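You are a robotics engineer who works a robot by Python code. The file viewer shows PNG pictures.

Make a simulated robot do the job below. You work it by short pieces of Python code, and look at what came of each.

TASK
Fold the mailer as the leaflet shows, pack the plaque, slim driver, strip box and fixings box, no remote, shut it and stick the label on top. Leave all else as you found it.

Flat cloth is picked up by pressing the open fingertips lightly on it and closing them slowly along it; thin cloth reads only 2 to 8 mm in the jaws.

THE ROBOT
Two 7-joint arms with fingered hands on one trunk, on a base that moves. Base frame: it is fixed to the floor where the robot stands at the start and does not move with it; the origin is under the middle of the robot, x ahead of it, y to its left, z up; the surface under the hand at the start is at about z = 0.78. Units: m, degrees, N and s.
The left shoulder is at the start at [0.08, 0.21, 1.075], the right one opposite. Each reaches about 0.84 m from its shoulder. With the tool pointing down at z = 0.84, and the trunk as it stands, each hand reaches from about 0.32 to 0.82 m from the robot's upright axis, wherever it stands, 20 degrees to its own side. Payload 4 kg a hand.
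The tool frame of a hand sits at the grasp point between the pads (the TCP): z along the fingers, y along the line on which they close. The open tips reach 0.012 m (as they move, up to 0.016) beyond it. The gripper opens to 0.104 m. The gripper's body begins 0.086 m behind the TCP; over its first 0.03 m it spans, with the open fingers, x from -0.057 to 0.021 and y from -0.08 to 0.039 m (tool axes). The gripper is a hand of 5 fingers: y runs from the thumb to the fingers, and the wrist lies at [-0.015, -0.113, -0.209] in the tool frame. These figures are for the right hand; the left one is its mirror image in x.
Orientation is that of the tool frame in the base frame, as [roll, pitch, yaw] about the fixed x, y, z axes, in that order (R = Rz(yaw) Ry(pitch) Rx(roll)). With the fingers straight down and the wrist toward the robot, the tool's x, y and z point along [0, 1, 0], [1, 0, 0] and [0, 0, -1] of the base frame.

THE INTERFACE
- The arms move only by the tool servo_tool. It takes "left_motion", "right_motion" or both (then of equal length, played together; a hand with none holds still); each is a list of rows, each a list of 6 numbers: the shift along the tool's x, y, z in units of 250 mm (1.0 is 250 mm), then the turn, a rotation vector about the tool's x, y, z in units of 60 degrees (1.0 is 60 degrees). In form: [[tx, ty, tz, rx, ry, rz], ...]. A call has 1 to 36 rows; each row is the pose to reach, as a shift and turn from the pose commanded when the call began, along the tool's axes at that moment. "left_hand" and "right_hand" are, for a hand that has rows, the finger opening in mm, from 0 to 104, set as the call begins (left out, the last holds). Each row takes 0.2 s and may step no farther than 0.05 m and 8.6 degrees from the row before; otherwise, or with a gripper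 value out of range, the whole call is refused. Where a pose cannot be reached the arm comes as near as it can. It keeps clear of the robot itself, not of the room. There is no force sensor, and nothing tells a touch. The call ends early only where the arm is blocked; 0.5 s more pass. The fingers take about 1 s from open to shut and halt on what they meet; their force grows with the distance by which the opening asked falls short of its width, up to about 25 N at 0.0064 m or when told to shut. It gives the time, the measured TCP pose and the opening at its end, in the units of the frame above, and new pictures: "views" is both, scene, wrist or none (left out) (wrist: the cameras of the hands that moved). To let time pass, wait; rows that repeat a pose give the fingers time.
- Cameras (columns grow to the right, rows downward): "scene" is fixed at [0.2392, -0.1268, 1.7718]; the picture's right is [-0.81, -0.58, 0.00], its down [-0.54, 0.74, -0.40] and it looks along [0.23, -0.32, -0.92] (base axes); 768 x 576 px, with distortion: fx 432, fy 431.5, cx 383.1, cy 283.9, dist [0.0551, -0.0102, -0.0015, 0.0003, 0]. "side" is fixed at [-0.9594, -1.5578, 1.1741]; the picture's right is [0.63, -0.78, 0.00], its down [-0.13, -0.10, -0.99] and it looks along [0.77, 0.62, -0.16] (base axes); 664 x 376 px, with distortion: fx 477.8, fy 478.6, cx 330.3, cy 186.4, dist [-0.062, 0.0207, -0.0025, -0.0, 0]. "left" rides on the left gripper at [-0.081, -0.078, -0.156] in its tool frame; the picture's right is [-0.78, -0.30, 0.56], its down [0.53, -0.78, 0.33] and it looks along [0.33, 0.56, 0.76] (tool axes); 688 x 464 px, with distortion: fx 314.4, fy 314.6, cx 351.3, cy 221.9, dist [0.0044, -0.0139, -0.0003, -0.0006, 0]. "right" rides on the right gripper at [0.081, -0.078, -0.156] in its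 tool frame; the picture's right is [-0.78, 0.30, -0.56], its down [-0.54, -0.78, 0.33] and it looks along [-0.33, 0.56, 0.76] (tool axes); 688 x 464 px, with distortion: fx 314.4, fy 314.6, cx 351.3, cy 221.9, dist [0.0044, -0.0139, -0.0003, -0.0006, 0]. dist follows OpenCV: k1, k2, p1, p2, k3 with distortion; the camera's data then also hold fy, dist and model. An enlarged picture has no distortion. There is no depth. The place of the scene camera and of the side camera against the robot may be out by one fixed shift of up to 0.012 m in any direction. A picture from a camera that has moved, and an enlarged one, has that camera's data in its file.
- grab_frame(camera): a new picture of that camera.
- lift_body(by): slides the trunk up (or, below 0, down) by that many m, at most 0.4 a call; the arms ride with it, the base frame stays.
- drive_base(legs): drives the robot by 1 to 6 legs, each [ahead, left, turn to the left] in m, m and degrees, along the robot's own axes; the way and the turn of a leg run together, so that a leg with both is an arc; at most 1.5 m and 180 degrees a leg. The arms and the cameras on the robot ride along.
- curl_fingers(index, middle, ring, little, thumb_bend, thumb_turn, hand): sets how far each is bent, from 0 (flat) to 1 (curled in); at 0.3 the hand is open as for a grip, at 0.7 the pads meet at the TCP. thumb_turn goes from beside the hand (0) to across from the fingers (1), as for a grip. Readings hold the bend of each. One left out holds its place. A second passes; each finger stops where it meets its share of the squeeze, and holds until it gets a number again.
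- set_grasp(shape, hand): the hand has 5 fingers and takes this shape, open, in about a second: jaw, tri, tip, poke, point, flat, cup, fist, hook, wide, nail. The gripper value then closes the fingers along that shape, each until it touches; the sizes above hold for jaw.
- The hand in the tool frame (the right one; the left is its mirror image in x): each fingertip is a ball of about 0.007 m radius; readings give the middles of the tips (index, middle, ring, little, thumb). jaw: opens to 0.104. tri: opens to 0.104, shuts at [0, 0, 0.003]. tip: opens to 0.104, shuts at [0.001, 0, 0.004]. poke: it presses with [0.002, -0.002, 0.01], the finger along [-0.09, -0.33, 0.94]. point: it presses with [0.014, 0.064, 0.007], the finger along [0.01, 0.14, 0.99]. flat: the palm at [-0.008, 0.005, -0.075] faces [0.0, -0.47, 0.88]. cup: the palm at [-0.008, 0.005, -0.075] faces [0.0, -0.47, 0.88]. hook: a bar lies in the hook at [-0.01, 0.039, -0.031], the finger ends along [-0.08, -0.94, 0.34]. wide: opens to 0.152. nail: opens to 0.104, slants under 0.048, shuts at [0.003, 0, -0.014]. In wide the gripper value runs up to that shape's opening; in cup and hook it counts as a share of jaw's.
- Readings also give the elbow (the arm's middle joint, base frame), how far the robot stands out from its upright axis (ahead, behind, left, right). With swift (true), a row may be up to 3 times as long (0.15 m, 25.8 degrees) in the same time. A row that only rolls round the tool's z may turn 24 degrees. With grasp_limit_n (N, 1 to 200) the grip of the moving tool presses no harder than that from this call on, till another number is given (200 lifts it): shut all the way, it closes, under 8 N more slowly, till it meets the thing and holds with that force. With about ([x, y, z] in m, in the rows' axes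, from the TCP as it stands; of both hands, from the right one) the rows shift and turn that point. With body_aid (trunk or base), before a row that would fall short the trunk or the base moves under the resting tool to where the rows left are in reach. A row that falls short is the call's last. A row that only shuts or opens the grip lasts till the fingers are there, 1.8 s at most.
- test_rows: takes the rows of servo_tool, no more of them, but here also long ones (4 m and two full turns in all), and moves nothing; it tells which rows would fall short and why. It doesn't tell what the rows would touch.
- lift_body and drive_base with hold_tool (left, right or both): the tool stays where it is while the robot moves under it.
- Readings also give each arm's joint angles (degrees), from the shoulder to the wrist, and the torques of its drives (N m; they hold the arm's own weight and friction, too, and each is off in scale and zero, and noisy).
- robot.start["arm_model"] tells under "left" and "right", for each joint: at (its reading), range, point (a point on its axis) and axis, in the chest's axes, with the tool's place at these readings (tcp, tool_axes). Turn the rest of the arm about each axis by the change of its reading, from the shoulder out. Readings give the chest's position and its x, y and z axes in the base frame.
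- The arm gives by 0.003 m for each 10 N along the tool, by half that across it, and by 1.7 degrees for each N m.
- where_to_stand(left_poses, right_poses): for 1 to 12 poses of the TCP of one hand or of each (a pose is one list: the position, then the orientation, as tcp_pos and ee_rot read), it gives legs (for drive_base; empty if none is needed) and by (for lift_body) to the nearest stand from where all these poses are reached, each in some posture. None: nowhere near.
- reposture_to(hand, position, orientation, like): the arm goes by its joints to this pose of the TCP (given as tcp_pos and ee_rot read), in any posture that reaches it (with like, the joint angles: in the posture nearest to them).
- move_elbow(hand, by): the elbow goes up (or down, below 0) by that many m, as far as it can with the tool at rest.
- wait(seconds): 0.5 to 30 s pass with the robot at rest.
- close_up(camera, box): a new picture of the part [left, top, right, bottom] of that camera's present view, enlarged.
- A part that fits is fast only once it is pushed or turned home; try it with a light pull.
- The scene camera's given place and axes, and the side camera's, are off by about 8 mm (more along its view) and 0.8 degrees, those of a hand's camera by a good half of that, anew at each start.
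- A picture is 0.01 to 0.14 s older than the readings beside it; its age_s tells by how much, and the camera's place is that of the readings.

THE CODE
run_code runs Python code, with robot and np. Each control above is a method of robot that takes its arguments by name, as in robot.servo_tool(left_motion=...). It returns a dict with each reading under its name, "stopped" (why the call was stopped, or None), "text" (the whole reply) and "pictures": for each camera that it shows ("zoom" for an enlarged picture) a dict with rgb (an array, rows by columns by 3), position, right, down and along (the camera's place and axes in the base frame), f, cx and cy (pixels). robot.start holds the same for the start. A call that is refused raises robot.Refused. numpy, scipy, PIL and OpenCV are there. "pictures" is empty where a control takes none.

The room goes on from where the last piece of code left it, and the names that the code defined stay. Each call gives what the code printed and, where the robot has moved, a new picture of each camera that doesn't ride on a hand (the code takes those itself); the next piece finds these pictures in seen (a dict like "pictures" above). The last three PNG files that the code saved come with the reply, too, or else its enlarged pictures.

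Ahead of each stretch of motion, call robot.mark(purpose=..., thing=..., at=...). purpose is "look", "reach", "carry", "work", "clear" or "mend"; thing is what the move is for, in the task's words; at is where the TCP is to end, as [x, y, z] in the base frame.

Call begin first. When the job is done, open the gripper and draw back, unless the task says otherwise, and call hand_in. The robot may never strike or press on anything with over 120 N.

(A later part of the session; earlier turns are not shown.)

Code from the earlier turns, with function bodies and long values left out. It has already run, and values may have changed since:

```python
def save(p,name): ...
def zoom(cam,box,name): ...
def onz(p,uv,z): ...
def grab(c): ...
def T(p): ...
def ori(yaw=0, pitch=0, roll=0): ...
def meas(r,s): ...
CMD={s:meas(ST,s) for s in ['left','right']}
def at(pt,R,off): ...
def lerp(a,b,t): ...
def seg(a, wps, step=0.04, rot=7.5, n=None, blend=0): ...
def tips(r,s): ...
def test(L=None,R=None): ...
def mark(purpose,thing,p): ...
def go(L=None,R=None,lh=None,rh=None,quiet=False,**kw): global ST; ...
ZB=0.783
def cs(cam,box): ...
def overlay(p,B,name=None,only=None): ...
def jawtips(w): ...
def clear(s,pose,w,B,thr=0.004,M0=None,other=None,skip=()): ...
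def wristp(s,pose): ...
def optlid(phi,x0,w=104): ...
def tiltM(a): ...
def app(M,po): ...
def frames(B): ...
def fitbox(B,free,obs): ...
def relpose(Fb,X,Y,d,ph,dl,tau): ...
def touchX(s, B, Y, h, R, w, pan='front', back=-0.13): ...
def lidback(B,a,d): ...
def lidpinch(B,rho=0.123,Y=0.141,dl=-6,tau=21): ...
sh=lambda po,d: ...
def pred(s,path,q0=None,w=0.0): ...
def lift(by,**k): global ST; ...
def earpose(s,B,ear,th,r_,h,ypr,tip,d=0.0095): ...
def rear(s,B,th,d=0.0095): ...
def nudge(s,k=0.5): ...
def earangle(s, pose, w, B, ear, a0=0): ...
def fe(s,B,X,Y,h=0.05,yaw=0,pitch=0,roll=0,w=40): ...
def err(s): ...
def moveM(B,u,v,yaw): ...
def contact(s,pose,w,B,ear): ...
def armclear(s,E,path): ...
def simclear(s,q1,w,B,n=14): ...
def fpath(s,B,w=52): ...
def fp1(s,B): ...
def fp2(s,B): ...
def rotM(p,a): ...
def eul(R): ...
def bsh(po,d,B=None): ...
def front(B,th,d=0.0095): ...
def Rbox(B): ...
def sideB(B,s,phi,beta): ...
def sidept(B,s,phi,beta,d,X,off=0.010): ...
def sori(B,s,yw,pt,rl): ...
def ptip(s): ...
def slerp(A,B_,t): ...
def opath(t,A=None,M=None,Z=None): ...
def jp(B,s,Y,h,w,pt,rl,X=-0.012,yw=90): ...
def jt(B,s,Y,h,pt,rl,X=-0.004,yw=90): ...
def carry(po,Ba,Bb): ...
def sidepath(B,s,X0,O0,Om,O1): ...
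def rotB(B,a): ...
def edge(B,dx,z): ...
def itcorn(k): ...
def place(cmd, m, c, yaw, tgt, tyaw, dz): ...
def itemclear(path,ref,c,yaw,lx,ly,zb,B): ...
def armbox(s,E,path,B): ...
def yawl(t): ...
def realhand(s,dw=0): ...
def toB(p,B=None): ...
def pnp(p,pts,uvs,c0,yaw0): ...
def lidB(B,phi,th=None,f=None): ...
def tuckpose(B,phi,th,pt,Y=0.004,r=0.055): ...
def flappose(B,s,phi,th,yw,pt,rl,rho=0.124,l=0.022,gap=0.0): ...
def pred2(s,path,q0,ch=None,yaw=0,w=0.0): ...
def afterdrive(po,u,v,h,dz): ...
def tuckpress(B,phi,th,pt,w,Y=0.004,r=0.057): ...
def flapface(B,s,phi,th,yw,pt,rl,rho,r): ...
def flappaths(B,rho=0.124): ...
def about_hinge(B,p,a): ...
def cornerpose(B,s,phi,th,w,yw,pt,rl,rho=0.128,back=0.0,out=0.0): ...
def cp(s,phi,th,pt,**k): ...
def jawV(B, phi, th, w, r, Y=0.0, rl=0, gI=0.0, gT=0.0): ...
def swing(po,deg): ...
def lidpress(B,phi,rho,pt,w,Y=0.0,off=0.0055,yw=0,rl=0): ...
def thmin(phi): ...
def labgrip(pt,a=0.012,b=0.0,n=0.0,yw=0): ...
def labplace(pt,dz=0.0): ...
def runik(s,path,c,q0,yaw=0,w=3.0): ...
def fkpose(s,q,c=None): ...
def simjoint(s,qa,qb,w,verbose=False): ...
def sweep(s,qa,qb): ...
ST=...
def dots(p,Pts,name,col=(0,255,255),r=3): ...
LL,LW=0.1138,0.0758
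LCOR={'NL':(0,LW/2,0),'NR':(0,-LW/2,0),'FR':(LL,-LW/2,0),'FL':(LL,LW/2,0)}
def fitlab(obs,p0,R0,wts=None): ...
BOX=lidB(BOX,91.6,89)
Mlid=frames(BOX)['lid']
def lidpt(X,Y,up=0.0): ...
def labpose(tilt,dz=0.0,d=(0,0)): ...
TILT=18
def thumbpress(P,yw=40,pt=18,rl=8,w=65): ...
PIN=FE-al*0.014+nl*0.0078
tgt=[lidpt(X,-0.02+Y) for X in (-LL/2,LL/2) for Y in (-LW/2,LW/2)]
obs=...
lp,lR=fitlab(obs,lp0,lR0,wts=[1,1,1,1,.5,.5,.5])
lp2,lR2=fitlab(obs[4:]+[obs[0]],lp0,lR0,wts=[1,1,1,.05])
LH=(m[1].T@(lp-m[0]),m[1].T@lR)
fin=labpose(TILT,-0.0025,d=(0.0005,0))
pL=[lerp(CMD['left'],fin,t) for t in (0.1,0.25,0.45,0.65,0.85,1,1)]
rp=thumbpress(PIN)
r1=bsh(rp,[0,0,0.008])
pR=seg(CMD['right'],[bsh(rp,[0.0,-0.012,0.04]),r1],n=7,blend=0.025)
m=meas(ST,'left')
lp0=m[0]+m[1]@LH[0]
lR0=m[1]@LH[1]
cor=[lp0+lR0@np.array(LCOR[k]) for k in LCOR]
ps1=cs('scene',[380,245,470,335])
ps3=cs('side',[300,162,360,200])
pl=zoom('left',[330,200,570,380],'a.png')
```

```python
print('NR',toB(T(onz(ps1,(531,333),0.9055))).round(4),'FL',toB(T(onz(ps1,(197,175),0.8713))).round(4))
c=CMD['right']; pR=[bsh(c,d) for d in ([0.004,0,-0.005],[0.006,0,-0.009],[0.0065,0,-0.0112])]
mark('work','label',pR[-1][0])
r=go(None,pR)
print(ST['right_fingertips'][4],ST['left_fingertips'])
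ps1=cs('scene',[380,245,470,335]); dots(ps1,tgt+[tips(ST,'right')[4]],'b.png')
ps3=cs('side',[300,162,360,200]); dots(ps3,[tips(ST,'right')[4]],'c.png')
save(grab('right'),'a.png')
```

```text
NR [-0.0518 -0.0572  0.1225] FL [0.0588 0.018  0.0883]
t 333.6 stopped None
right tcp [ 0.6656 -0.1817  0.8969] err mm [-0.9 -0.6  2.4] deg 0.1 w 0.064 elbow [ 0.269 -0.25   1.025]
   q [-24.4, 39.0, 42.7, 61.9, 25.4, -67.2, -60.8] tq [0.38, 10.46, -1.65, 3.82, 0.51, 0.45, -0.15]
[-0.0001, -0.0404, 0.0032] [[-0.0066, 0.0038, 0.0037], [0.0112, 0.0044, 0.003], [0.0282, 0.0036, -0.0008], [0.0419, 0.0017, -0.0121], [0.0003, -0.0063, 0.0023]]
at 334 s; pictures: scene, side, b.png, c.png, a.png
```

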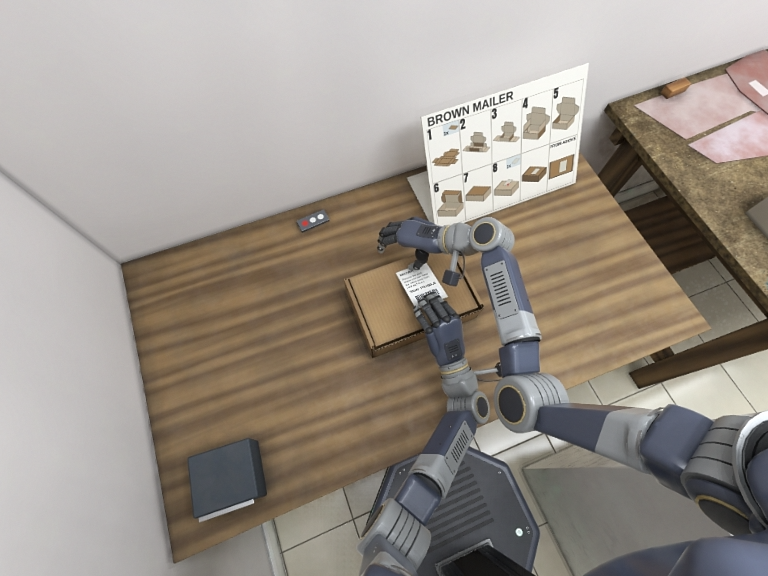

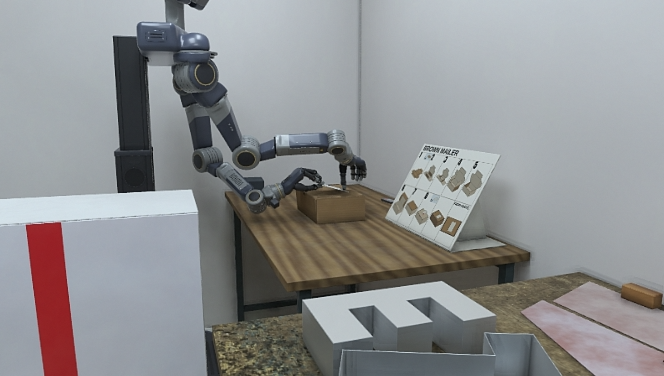

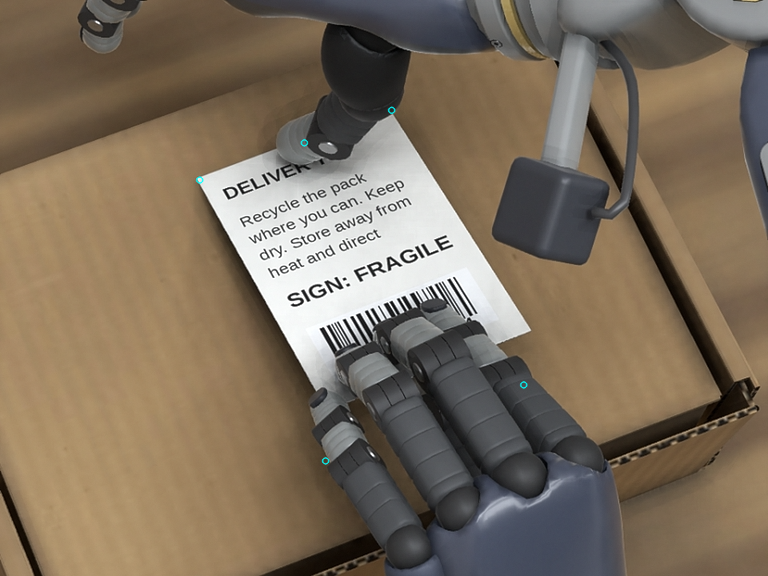

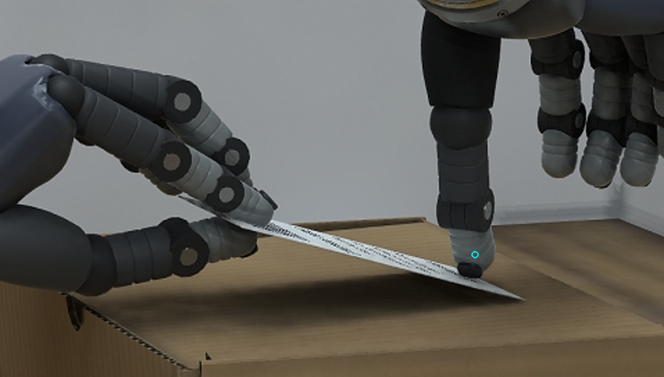

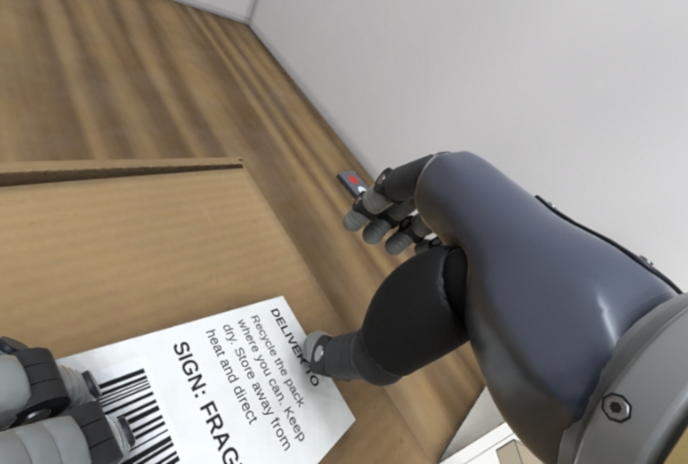

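```python
l=CMD['left']; c=CMD['right']
pL=[bsh(l,d) for d in ([0,0,0.001],[-0.004,0,0.002],[-0.012,0,0.002],[-0.022,0,0.002],[-0.033,0,0.002],[-0.045,0,0.003])]
pR=[bsh(c,[0,0,z]) for z in (0,0,-0.0005,-0.0012,-0.002,-0.0025)]
print([clear('left',po,14,BOX,0.012) for po in pL])
mark('clear','label',pL[-1][0])
r=go(pL,pR,lh=14)
ps1=cs('scene',[380,245,470,335]); dots(ps1,tgt+[tips(ST,'right')[4]],'b.png')
ps3=cs('side',[300,162,360,200]); dots(ps3,[tips(ST,'right')[4]],'c.png')
save(grab('right'),'a.png')
```

```text
['thumbP/front:5 thumbM/front:5 thumbP/lid:9 thumbM/lid:6 thumbT/lid:7 thumbP/tuck:10 thumbM/tuck:9', 'thumbP/front:6 thumbM/front:6 thumbM/lid:7 thumbT/lid:8 thumbM/tuck:10', 'thumbP/front:11 thumbM/front:7 thumbM/lid:7 thumbT/lid:8 thumbM/tuck:10', 'thumbM/front:7 thumbT/front:8 thumbM/lid:8 thumbT/lid:9 thumbM/tuck:10 thumbT/tuck:11', 'thumbM/front:8 thumbT/front:9 thumbT/lid:12', '']
t 335.4 stopped None
left tcp [ 0.4974 -0.2106  0.9072] err mm [1.5 0.4 0.1] deg 0.45 w 0.0143 elbow [0.142 0.056 0.971]
   q [-50.0, 11.5, -15.9, 51.6, 60.7, 78.3, -58.0] tq [0.54, 8.01, 0.17, 5.42, -1.12, 0.65, 0.05]
right tcp [ 0.6658 -0.1811  0.8947] err mm [-0.7 -0.   2.7] deg 0.38 w 0.0647 elbow [ 0.272 -0.254  1.032]
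   q [-24.2, 39.1, 42.6, 61.3, 25.4, -66.8, -61.0] tq [1.09, 9.93, -1.27, 4.02, 0.3, 0.41, -0.19]
at 335 s; pictures: scene, side, b.png, c.png, a.png
```

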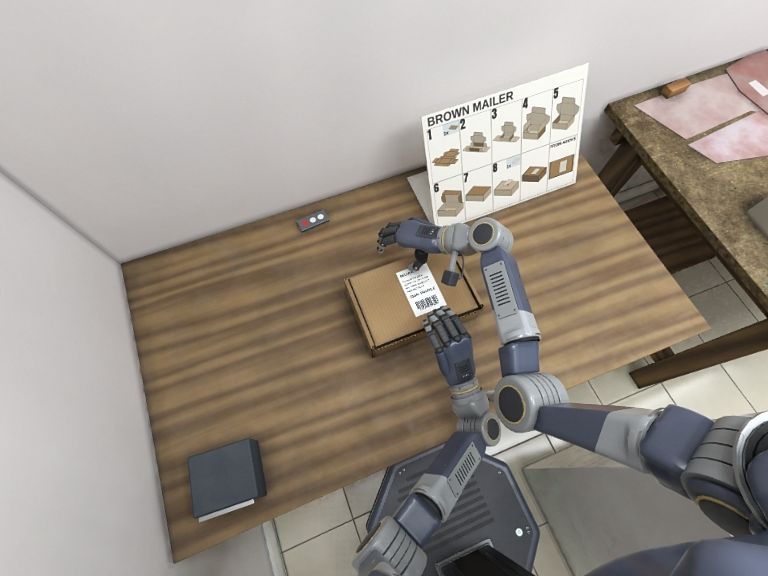

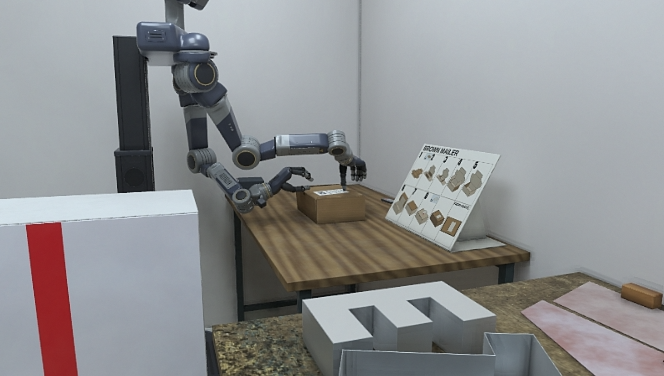

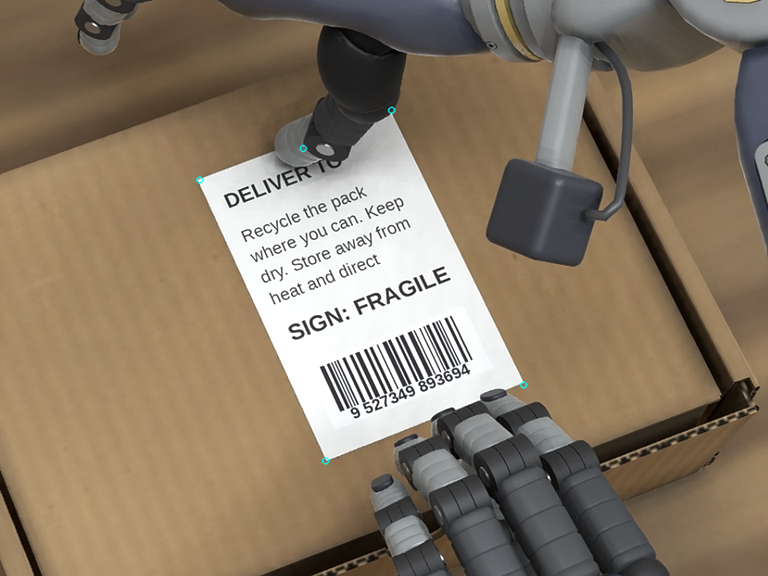

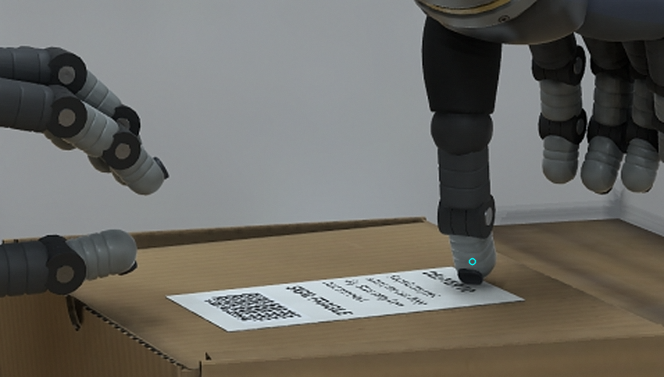

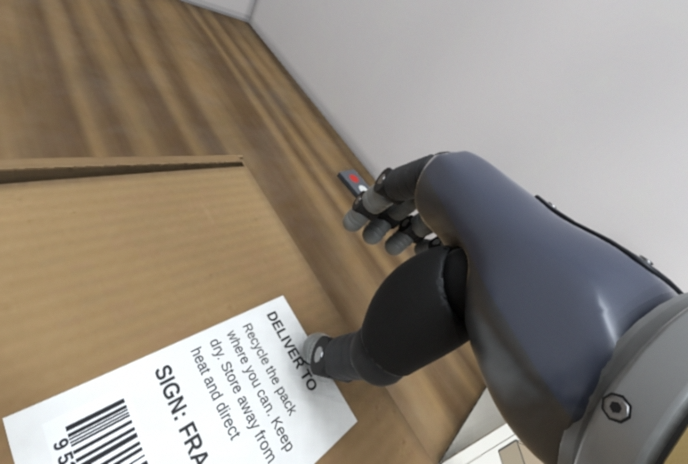

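```python
c=CMD['right']; th0=c[0]+c[1]@np.array(jawtips(65)[4]); X0=toB(th0)[0]; UP0=th0[2]+0.0012-lidpt(X0,-0.02)[2]; print(X0,UP0)
def presspose(X,Y,depth): return thumbpress(lidpt(X,-0.02+Y)+[0,0,UP0-depth])
pR=[presspose(X0-0.002,0,-0.007),presspose(0.03,0,-0.012),presspose(0.006,0,-0.010),presspose(0,0,-0.004),presspose(0,0,0.001),presspose(0,0,0.004),presspose(0,0,0.0045)]
l=CMD['left']; lw=(np.array([0.44,0.0,0.955]),ori(-8,66,0))
pL=seg(l,[bsh(l,[-0.02,0.015,0.015]),lw],n=7,blend=0.02)
print([clear('left',po,60,BOX,0.008,other=('right',pr_,65)) for po,pr_ in zip(pL,pR)])
E,Q=pred('left',pL); print(Q[-1].round(0),E[-1].round(2))
mark('work','label',pR[-1][0])
r=go(pL,pR,lh=50)
print(ST['right_fingertips'][4])
ps1=cs('scene',[380,245,470,335]); dots(ps1,tgt+[tips(ST,'right')[4]],'b.png')
save(grab('right'),'a.png')
```

```text
0.05300204422520501 0.007367276880617668
['', '', '', '', '', '', '']
[-50. -36.  10. 101.  50.  48. -40.   0.] [-0.01  0.23  1.04]
t 337.3 stopped None
left tcp [0.4391 0.0008 0.9565] err mm [-0.9  0.8  1.5] deg 0.24 w 0.0496 elbow [-0.012  0.23   1.04 ]
   q [-49.7, -36.3, 10.4, 102.0, 48.9, 47.5, -39.1] tq [-0.49, -1.38, 1.18, 5.62, -0.77, 0.94, 0.05]
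right tcp [ 0.6123 -0.1811  0.8929] err mm [-1.2 -0.2  5.7] deg 0.64 w 0.0646 elbow [ 0.22  -0.256  1.   ]
   q [-31.9, 29.4, 45.6, 75.2, 28.4, -69.5, -57.1] tq [0.76, 6.91, -1.09, 2.73, -0.14, 0.53, -0.28]
[0.0002, -0.0395, 0.0033]
at 337 s; pictures: scene, side, b.png, a.png
```

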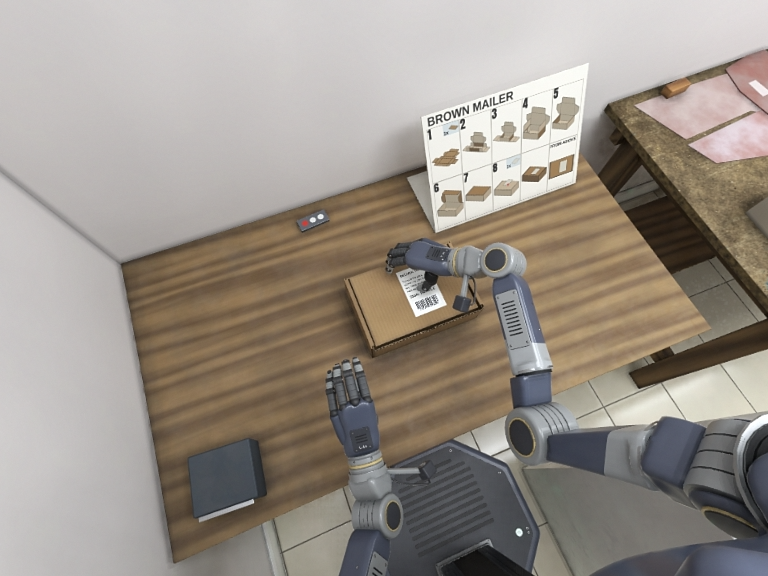

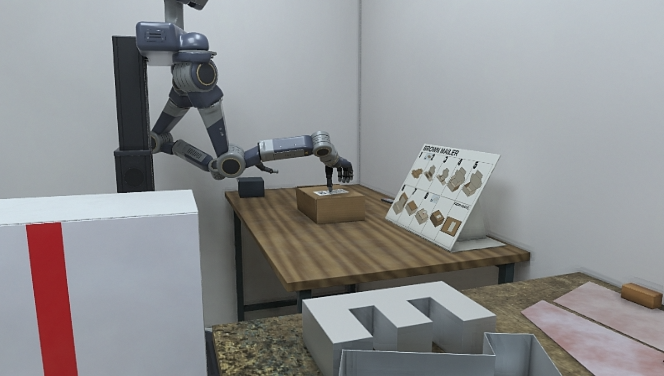

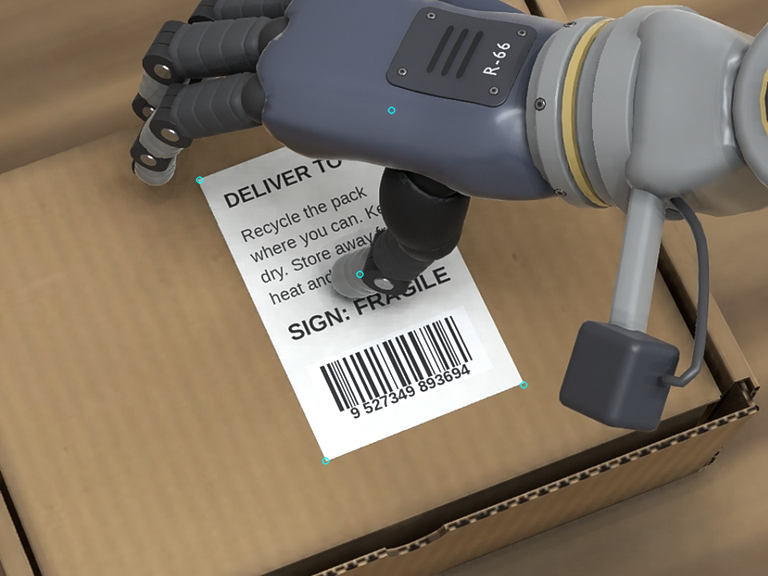

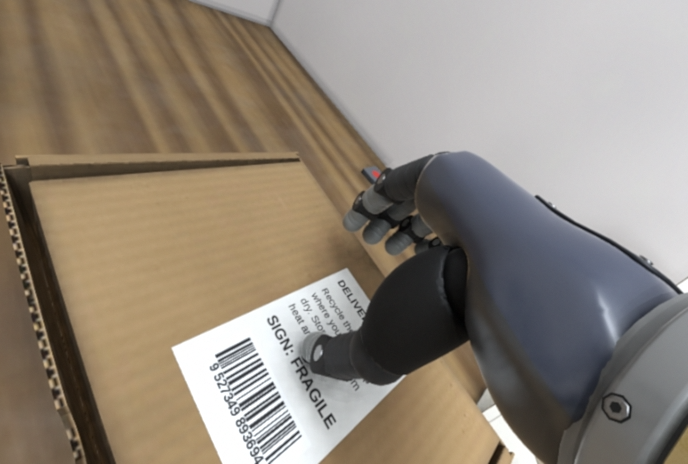

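```python
pR=[presspose(X,0,0.0045) for X in (-0.004,-0.008,-0.012)]
mark('work','label',pR[-1][0])
r=go(None,pR)
print(ST['right_fingertips'][4])
ps1=cs('scene',[380,245,470,335]); dots(ps1,tgt+[tips(ST,'right')[4]],'b.png')
```

```text
t 338.4 stopped None
right tcp [ 0.6034 -0.1814  0.8915] err mm [ 1.9 -0.4  4.6] deg 0.42 w 0.0623 elbow [ 0.21  -0.255  0.996]
   q [-33.1, 27.3, 45.8, 77.5, 29.7, -69.4, -56.8] tq [0.79, 5.83, -0.99, 2.82, -0.02, -0.38, -0.14]
[-0.0028, -0.0369, 0.002]
at 338 s; pictures: scene, side, b.png
```

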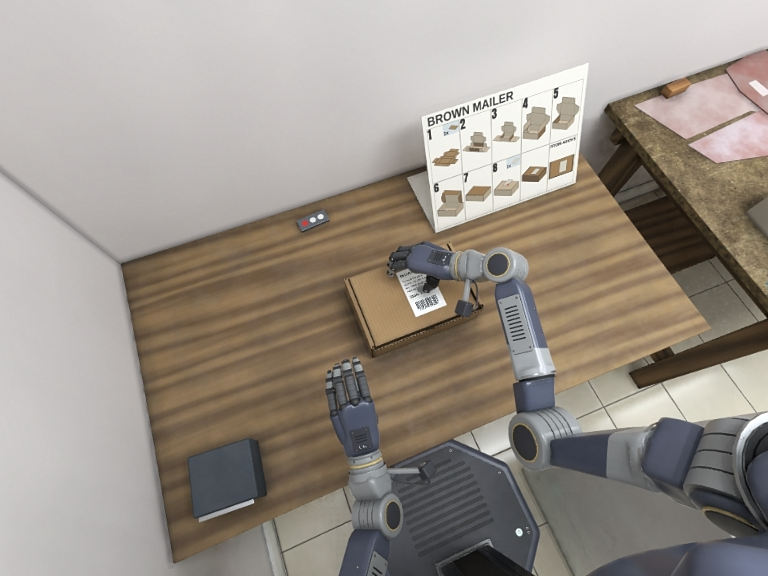

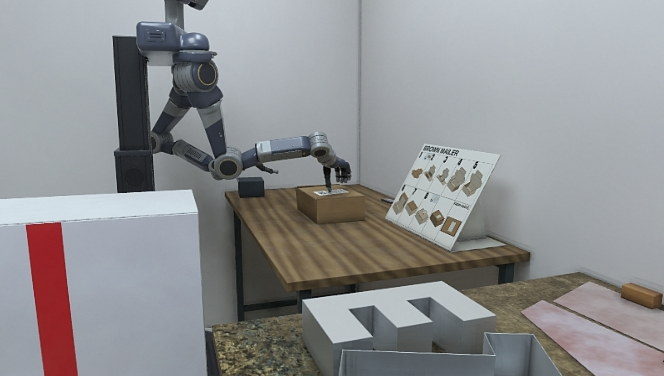

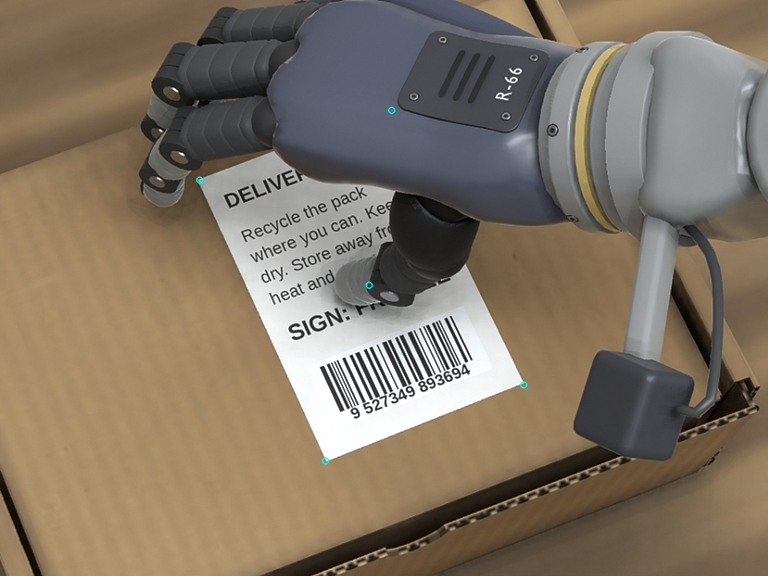

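```python
pR=[presspose(X,0,0.0035) for X in (-0.02,-0.03,-0.04,-0.05)]
mark('work','label',pR[-1][0])
r=go(None,pR)
print(ST['right_fingertips'][4],toB(tips(ST,'right')[4]).round(4))
ps1=cs('scene',[380,245,470,335]); dots(ps1,tgt+[tips(ST,'right')[4]],'b.png')
```

```text
t 339.7 stopped None
right tcp [ 0.563  -0.1795  0.8905] err mm [-0.5  1.4  3.7] deg 0.38 w 0.0665 elbow [ 0.171 -0.279  0.983]
   q [-38.5, 18.8, 46.3, 86.7, 33.3, -69.0, -52.2] tq [0.94, 5.06, -0.62, 3.86, 0.45, -0.03, -0.18]
[0.0015, -0.0429, 0.0019] [-0.0533 -0.0192  0.0927]
at 340 s; pictures: scene, side, b.png
```

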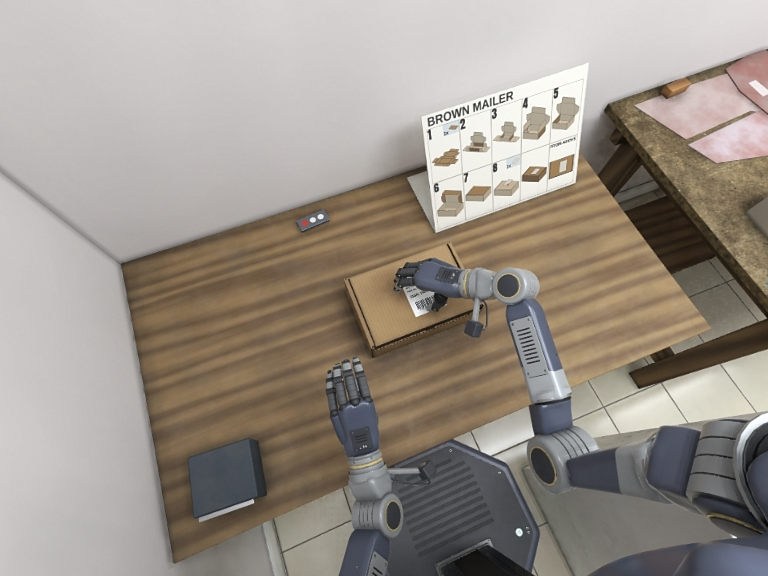

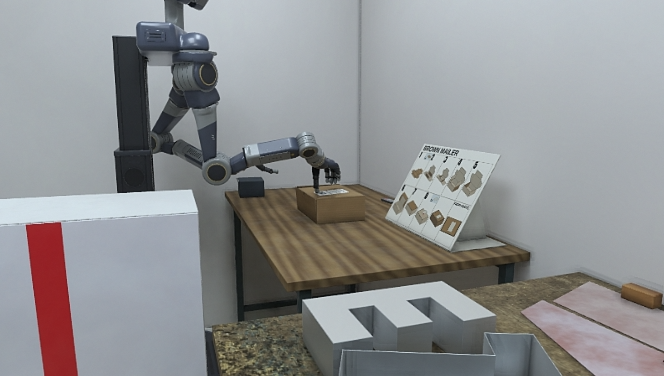

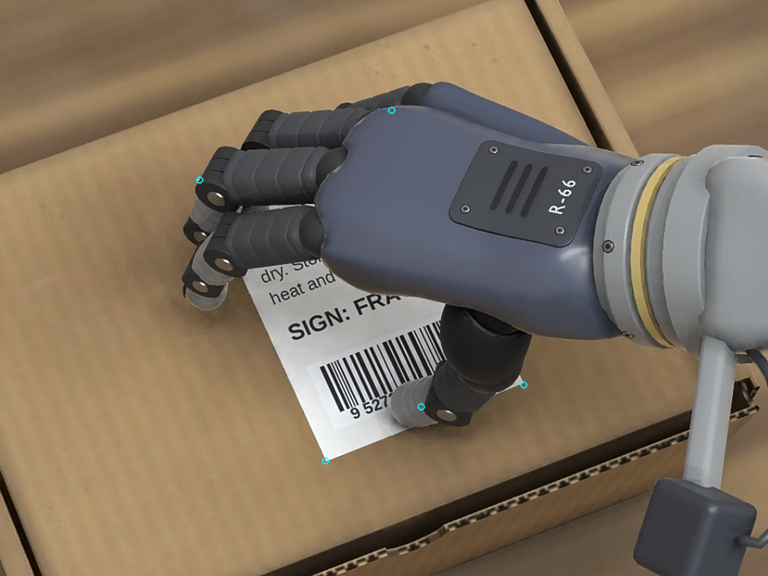

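```python
loop=[presspose(X,Y,0.004) for X,Y in [(-0.046,-0.029),(0.046,-0.029),(0.046,0.026),(-0.046,0.026)]]
pR=seg(CMD['right'],loop,step=0.015,blend=0.006); print(len(pR))
mark('work','label',pR[-1][0])
r=go(None,pR)
print(ST['right_fingertips'][4],toB(tips(ST,'right')[4]).round(4))
c=CMD['right']; rend=(np.array([0.52,-0.37,1.0]),ori(30,12,8))
pR=seg(c,[bsh(c,[0,0,0.06]),rend],step=0.035,blend=0.03)
print([clear('right',po,100,BOX,0.004,other=('left',CMD['left'],50)) for po in pR])
E,Q=pred('right',pR); print(Q[-1].round(0),E[-1].round(2),armclear('right',E,pR))
ps1=cs('scene',[380,245,470,335]); dots(ps1,tgt+[tips(ST,'right')[4]],'b.png')
```

```text
18
t 343.8 stopped None
right tcp [ 0.567  -0.1532  0.8907] err mm [-0.5  1.7  4.3] deg 0.36 w 0.0655 elbow [ 0.175 -0.265  0.984]
   q [-42.2, 20.2, 46.6, 85.3, 30.9, -66.0, -50.0] tq [1.35, 5.68, -1.01, 3.28, 0.12, -0.01, -0.16]
[-0.0011, -0.0385, 0.0026] [-0.0443  0.0082  0.0932]
['', '', '', '', '', '', '', '']
[ -12.   32.   50.  102.   25. -108.  -54.    0.] [ 0.25 -0.29  1.01] {'crate': np.float64(0.172), 'wallL': np.float64(0.635), 'holder': np.float64(0.462), 'table': np.float64(0.158)}
at 344 s; pictures: scene, side, b.png
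```

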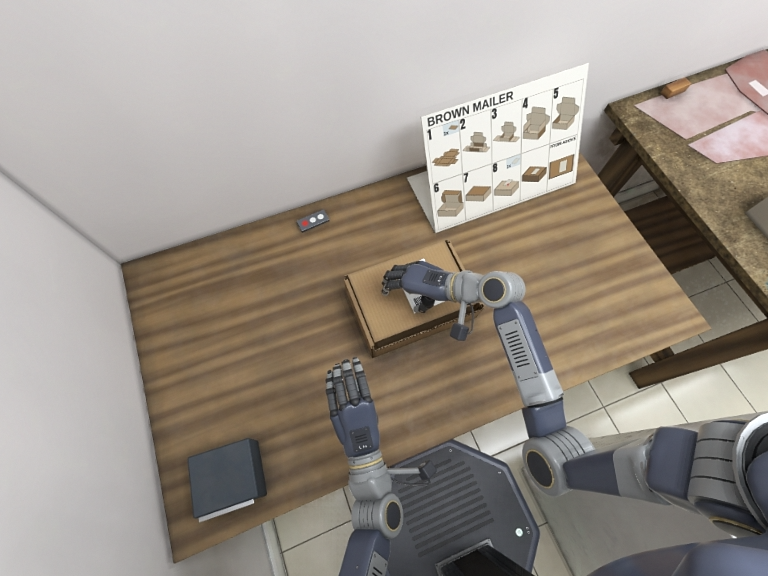

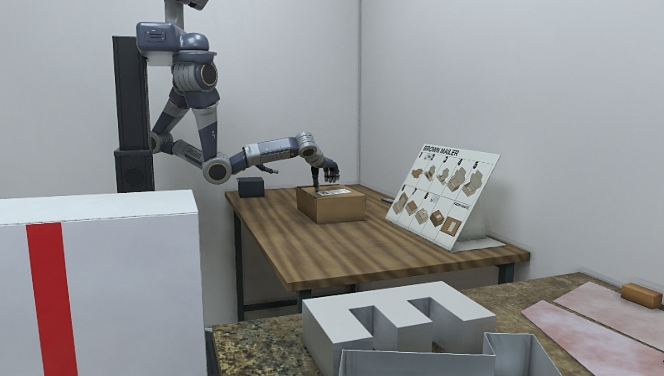

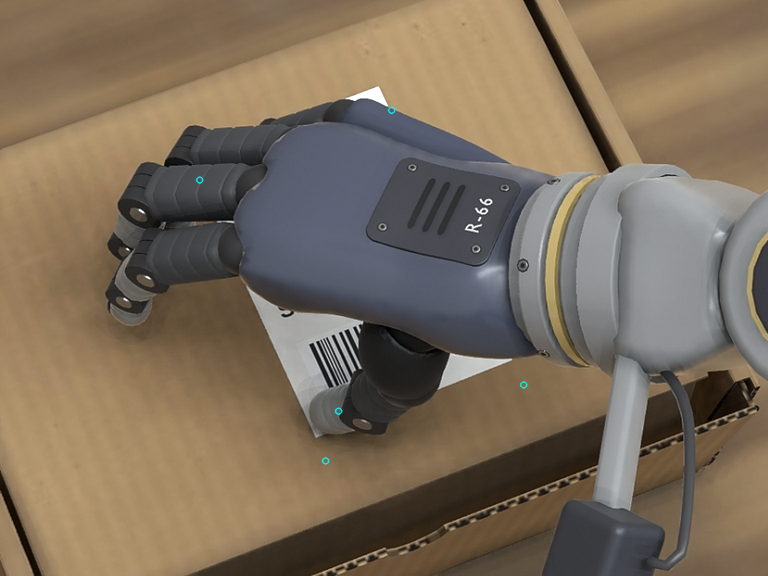

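```python
ps3=cs('side',[292,175,372,230]); overlay(ps3,BOX,'a.png',only=['lid','front','back'])
ps1=cs('scene',[335,232,495,362]); overlay(ps1,BOX,'b.png',only=['lid'])
pl=zoom('left',[380,150,688,380],'c.png')
```

```text
at 344 s; pictures: a.png, b.png, c.png
```

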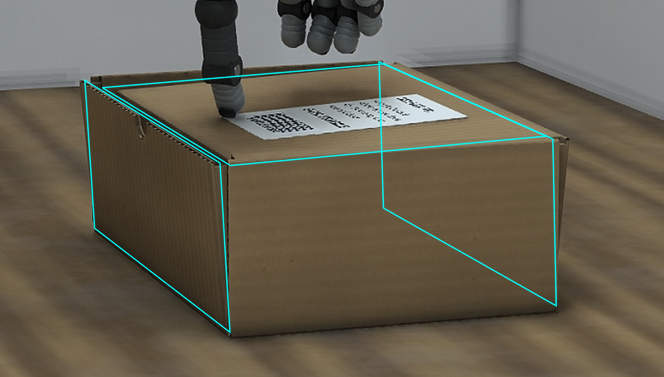

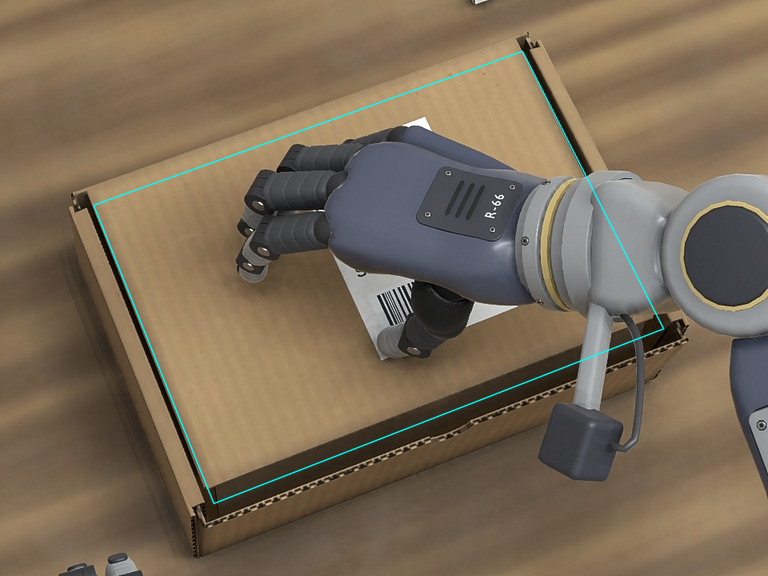

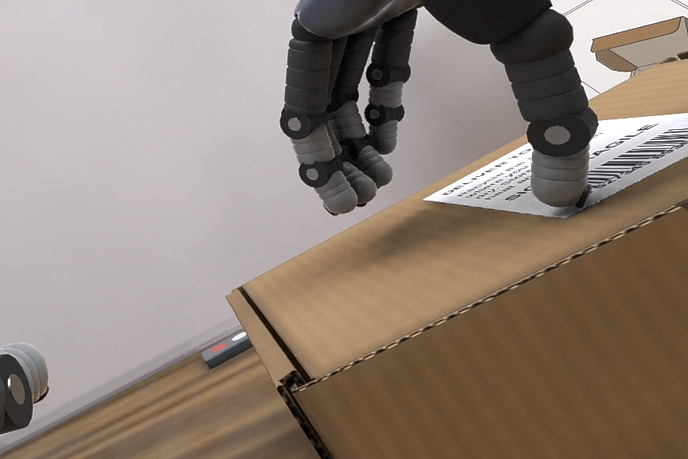

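```python
obs=[(ps1,(88,192),'lid',(0.1751,0.1225)),(ps1,(517,39),'lid',(0.1751,-0.1225)),(ps1,(208,487),'lid',(0.3443,0.1225)),(ps3,(568,139),'back',(0.1751,-0.131)),(ps1,(205,524),'front',(-0.1738,0.131)),(ps1,(686,340),'front',(-0.1738,-0.131))]
B4=fitbox(lidB(dict(BOX,back=86),91.6),['back','front'],obs); B4=lidB(B4,91.6,85)
def bxy(X,Y,h): return np.array([BOX['u'],BOX['v'],ZB])+Rbox(BOX)@[X,Y,h]
def rth(X,h,Y=0.03): return thumbpress(bxy(X,Y,h),yw=38,pt=8,rl=6)
def lft(X,h,Y=0.022,pt=52): return at(bxy(X,Y,h),ori(-4,pt,0),[-0.006,0.007,0.004])
for X in (0.116,0.108,0.104,0.10): print(X,clear('right',rth(X,0.068),65,B4,0.005))
for X,h in ((-0.108,0.03),(-0.098,0.03),(-0.10,0.072)): print(X,h,clear('left',lft(X,h),0,B4,0.012))
c=CMD['right']
pR=seg(c,[bsh(c,[0.004,0,0.024]),rth(0.119,0.116),rth(0.116,0.068),rth(0.108,0.068)],step=0.03,blend=0.018)
l=CMD['left']; pL=seg(l,[lft(-0.135,0.075,Y=0.07),lft(-0.118,0.03),lft(-0.0985,0.03)],n=len(pR),blend=0.025)
for a,b in zip(pL,pR): print(a[0].round(3),b[0].round(3),clear('left',a,20,B4,0.008,other=('right',b,65)),'|',clear('right',b,65,B4,0.008))
E,Q=pred('left',pL+[lft(-0.096,0.072)]); print(Q.round(0)); print(armclear('left',E,pL))
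E2,Q=pred('right',pR); print(Q[-1].round(0),E2[-1].round(2),E[-1].round(2))
test(pL,pR)
```

```text
{'back': 86.4812, 'front': 85.8187} res mm [-0.2 -0.4 -0.8 -0.4 -0.4  0.7 -0.3 -0.6 -0.4  0.8  1.1 -1.7]
0.116 thumbM/back:3 thumbT/back:4
0.108 thumbM/back:-5 thumbT/back:-4 thumbM/lid:-2 thumbT/lid:-1
0.104 thumbM/back:-8 thumbT/back:-7 thumbM/lid:-6 thumbT/lid:-5
0.1 thumbM/back:-9 thumbT/back:-9 thumbM/lid:-10 thumbT/lid:-9
-0.108 0.03 indexT/front:8 middleP/front:12 middleM/front:4 middleT/front:4 ringM/front:8 ringT/front:8
-0.098 0.03 indexM/front:2 indexT/front:-2 middleP/front:2 middleM/front:-6 middleT/front:-6 ringP/front:8 ringM/front:-2 ringT/front:-2 littleT/front:5 thumbT/front:8 indexT/tuck:9 middleM/tuck:8 middleT/tuck:8 ringM/tuck:12 ringT/tuck:9
-0.1 0.072 indexM/front:2 indexT/front:-3 middleM/front:-2 middleT/front:-6 ringM/front:2 ringT/front:-3 littleT/front:4 thumbT/front:7
[ 0.44  -0.021  0.935] [ 0.581 -0.154  0.909]  | 
[ 0.441 -0.042  0.916] [ 0.609 -0.149  0.91 ]  | 
[ 0.441 -0.064  0.896] [ 0.638 -0.145  0.909]  | 
[ 0.442 -0.085  0.877] [ 0.666 -0.141  0.908]  | 
[ 0.444 -0.106  0.857] [ 0.695 -0.137  0.908]  | 
[ 0.449 -0.127  0.838] [ 0.724 -0.132  0.906]  | 
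[ 0.457 -0.147  0.819] [ 0.733 -0.131  0.882]  | 
[ 0.479 -0.156  0.81 ] [ 0.724 -0.131  0.859] indexP/front:6 indexM/front:-5 indexT/front:-7 middleP/front:-2 middleM/front:-8 middleT/front:-7 ringP/front:4 ringM/front:-8 ringT/front:-8 littleM/front:6 littleT/front:-2 indexT/tuck:4 middleM/tuck:3 middleT/tuck:3 ringM/tuck:7 ringT/tuck:4 thumbT/table:6 | thumbM/back:-5 thumbT/back:-4 thumbM/lid:-2 thumbT/lid:-1
[[-47. -32.   5.  99.  52.  47. -45.   0.]
 [-45. -28.   1.  96.  56.  47. -50.   0.]
 [-43. -24.  -4.  92.  60.  48. -55.   0.]
 [-41. -21.  -8.  89.  65.  50. -59.   0.]
 [-41. -16. -12.  84.  69.  53. -62.   0.]
 [-41. -11. -14.  77.  71.  56. -62.   0.]
 [-42.  -6. -16.  69.  72.  59. -59.   0.]
 [-42.  -1. -15.  64.  72.  58. -57.   0.]
 [-41.  -4. -15.  74.  76.  54. -67.   0.]]
{'crate': np.float64(0.334), 'wallL': np.float64(0.168), 'holder': np.float64(0.201), 'table': np.float64(0.027)}
[-18.  56.  37.  26.   9. -49. -53.   0.] [ 0.34 -0.25  1.09] [0.09 0.12 0.97]
every row is in reach
left fingertips at the last pose, as now bent (base frame): [[0.336, -0.406, 0.833], [0.346, -0.393, 0.833], [0.354, -0.377, 0.835], [0.356, -0.361, 0.845], [0.307, -0.377, 0.782]]
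right fingertips at the last pose, as now bent (base frame): [[0.581, -0.486, 0.861], [0.583, -0.503, 0.859], [0.584, -0.521, 0.862], [0.586, -0.536, 0.872], [0.503, -0.501, 0.85]]
at 344 s; pictures: scene, side
```

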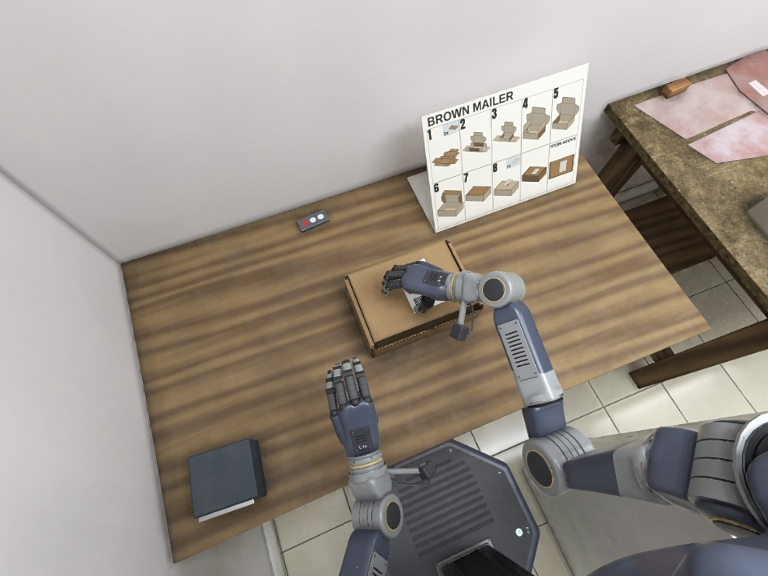

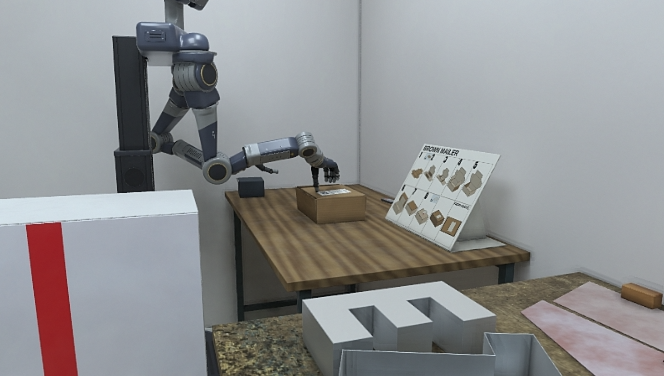

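```python
def lft(X,h,Y=0.022,pt=52): return at(bxy(X,Y,h),ori(0,pt,0),[-0.006,0.007,0.004])
c=CMD['right']
pR=seg(c,[bsh(c,[0.004,0,0.024]),rth(0.122,0.116),rth(0.121,0.07),rth(0.115,0.068)],step=0.028,blend=0.016)
l=CMD['left']; pL=seg(l,[lft(-0.135,0.075,Y=0.07),lft(-0.12,0.033),lft(-0.111,0.032)],n=len(pR)-1,blend=0.02)+[lft(-0.1035,0.032)]
for a,b in zip(pL,pR): print(a[0].round(3),b[0].round(3),clear('left',a,0,B4,0.006,other=('right',b,65)),'|',clear('right',b,65,B4,0.006))
mark('mend','mailer back wall',pR[-1][0])
r=go(pL,pR,lh=3)
print(ST['right_fingertips'][4],ST['left_fingertips'])
ps3=cs('side',[282,165,382,232]); overlay(ps3,B4,'a.png',only=['lid','front','back'])
ps1=cs('scene',[335,222,505,372]); overlay(ps1,B4,'b.png',only=['lid'])
save(grab('right'),'c.png')
```

```text
[ 0.44  -0.02   0.936] [ 0.577 -0.154  0.909]  | 
[ 0.441 -0.041  0.918] [ 0.603 -0.15   0.91 ]  | 
[ 0.441 -0.061  0.899] [ 0.629 -0.147  0.909]  | 
[ 0.441 -0.081  0.88 ] [ 0.654 -0.143  0.909]  | 
[ 0.442 -0.101  0.862] [ 0.68  -0.139  0.908]  | 
[ 0.446 -0.122  0.844] [ 0.705 -0.136  0.908]  | 
[ 0.452 -0.142  0.826] [ 0.731 -0.132  0.905]  | 
[ 0.466 -0.157  0.812] [ 0.737 -0.131  0.882]  | 
[ 0.473 -0.157  0.812] [ 0.731 -0.131  0.859] indexT/front:4 middleM/front:1 middleT/front:1 ringT/front:5 | thumbM/back:2 thumbT/back:3 thumbM/lid:5
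t 346.2 stopped None
left tcp [ 0.4737 -0.1567  0.8114] err mm [ 0.3  0.1 -0.5] deg 0.14 w 0.0014 elbow [0.106 0.099 0.971]
   q [-37.0, -0.5, -23.6, 63.4, 76.2, 63.6, -60.0] tq [0.63, 5.66, 0.08, 6.29, -1.26, 0.56, 0.0]
right tcp [ 0.7295 -0.1312  0.8592] err mm [-1.4 -0.4  0.1] deg 0.17 w 0.066 elbow [ 0.339 -0.252  1.093]
   q [-17.9, 56.9, 35.9, 25.5, 9.3, -48.6, -52.3] tq [1.15, 15.62, -0.59, 4.94, 0.69, 0.75, -0.14]
[0.0002, -0.0411, 0.0028] [[-0.006, 0.0073, 0.0044], [0.0113, 0.0071, 0.0042], [0.0285, 0.0085, -0.0003], [0.0423, 0.0112, -0.0122], [-0.0006, -0.0087, 0.0029]]
at 346 s; pictures: scene, side, a.png, b.png, c.png
```

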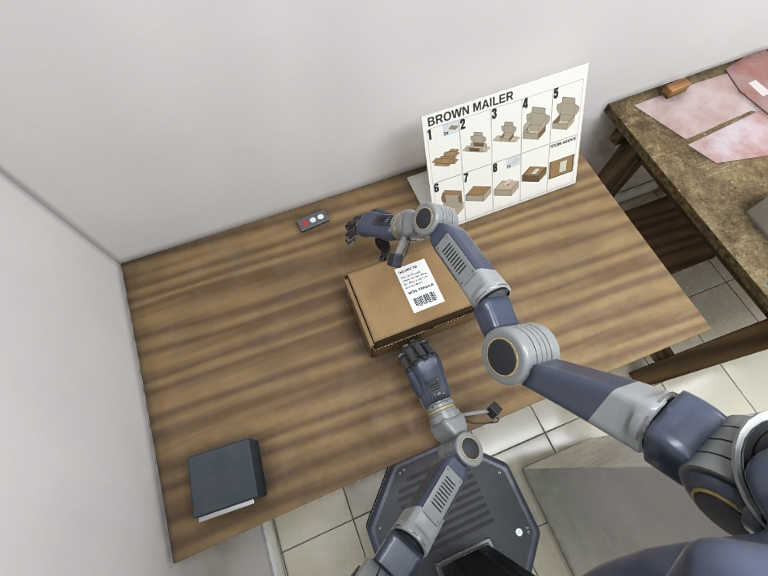

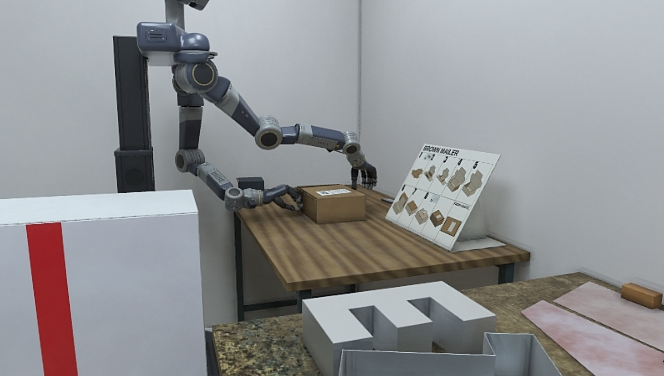

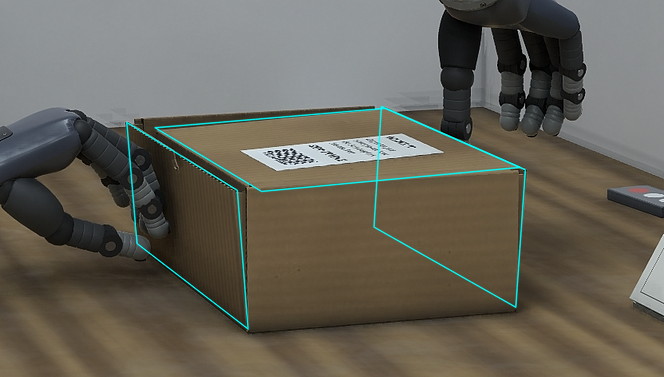

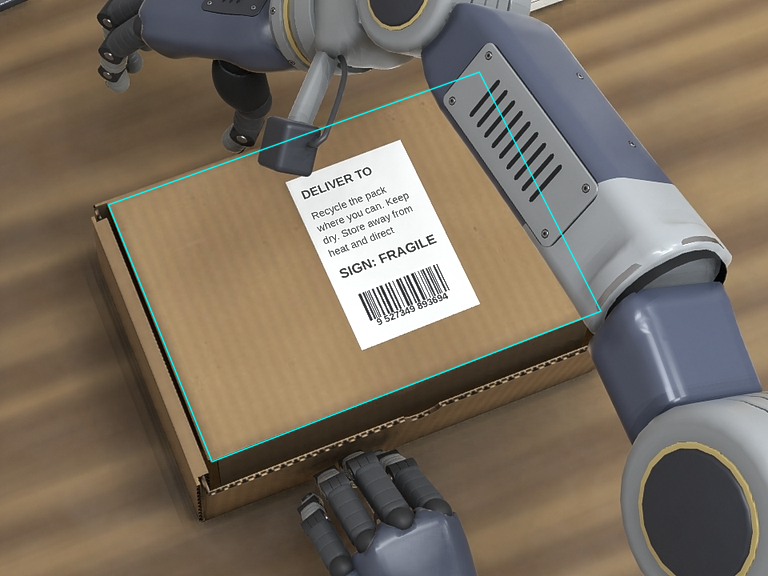

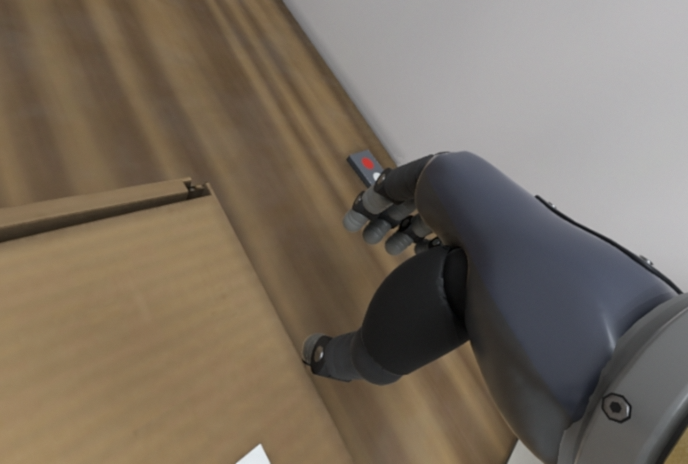

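```python
pR=[rth(X,0.068) for X in (0.109,0.104,0.099,0.095)]; pL=[lft(X,0.032) for X in (-0.1015,-0.100,-0.099,-0.0985)]
mark('mend','mailer back wall',pR[-1][0])
r=go(pL,pR)
print(ST['right_fingertips'][4],ST['left_fingertips'])
B5=lidB(dict(B4,back=90),91.6)
ps3=cs('side',[282,165,382,232]); overlay(ps3,B5,'a.png',only=['lid','front','back'])
ps1=cs('scene',[335,242,425,362]); overlay(ps1,B5,'b.png',only=['lid','oL','front'])
```

```text
t 347.6 stopped None
left tcp [ 0.4775 -0.1557  0.8127] err mm [-0.9  1.1  0.8] deg 0.22 w 0.0035 elbow [0.106 0.101 0.97 ]
   q [-36.9, 0.1, -23.6, 62.7, 76.1, 63.4, -59.7] tq [0.8, 5.98, 0.4, 5.63, -1.14, 0.54, -0.03]
right tcp [ 0.7106 -0.1305  0.8618] err mm [-0.3  0.3  2.7] deg 0.38 w 0.0626 elbow [ 0.317 -0.238  1.076]
   q [-22.2, 52.3, 38.4, 35.8, 8.7, -53.0, -51.6] tq [0.24, 11.58, -1.1, 3.05, 0.48, -0.72, -0.02]
[-0.0019, -0.0356, 0.0032] [[-0.006, 0.0073, 0.0044], [0.0111, 0.0078, 0.0037], [0.0285, 0.0085, -0.0003], [0.0423, 0.0112, -0.0122], [-0.0002, -0.0107, 0.0026]]
at 348 s; pictures: scene, side, a.png, b.png
```

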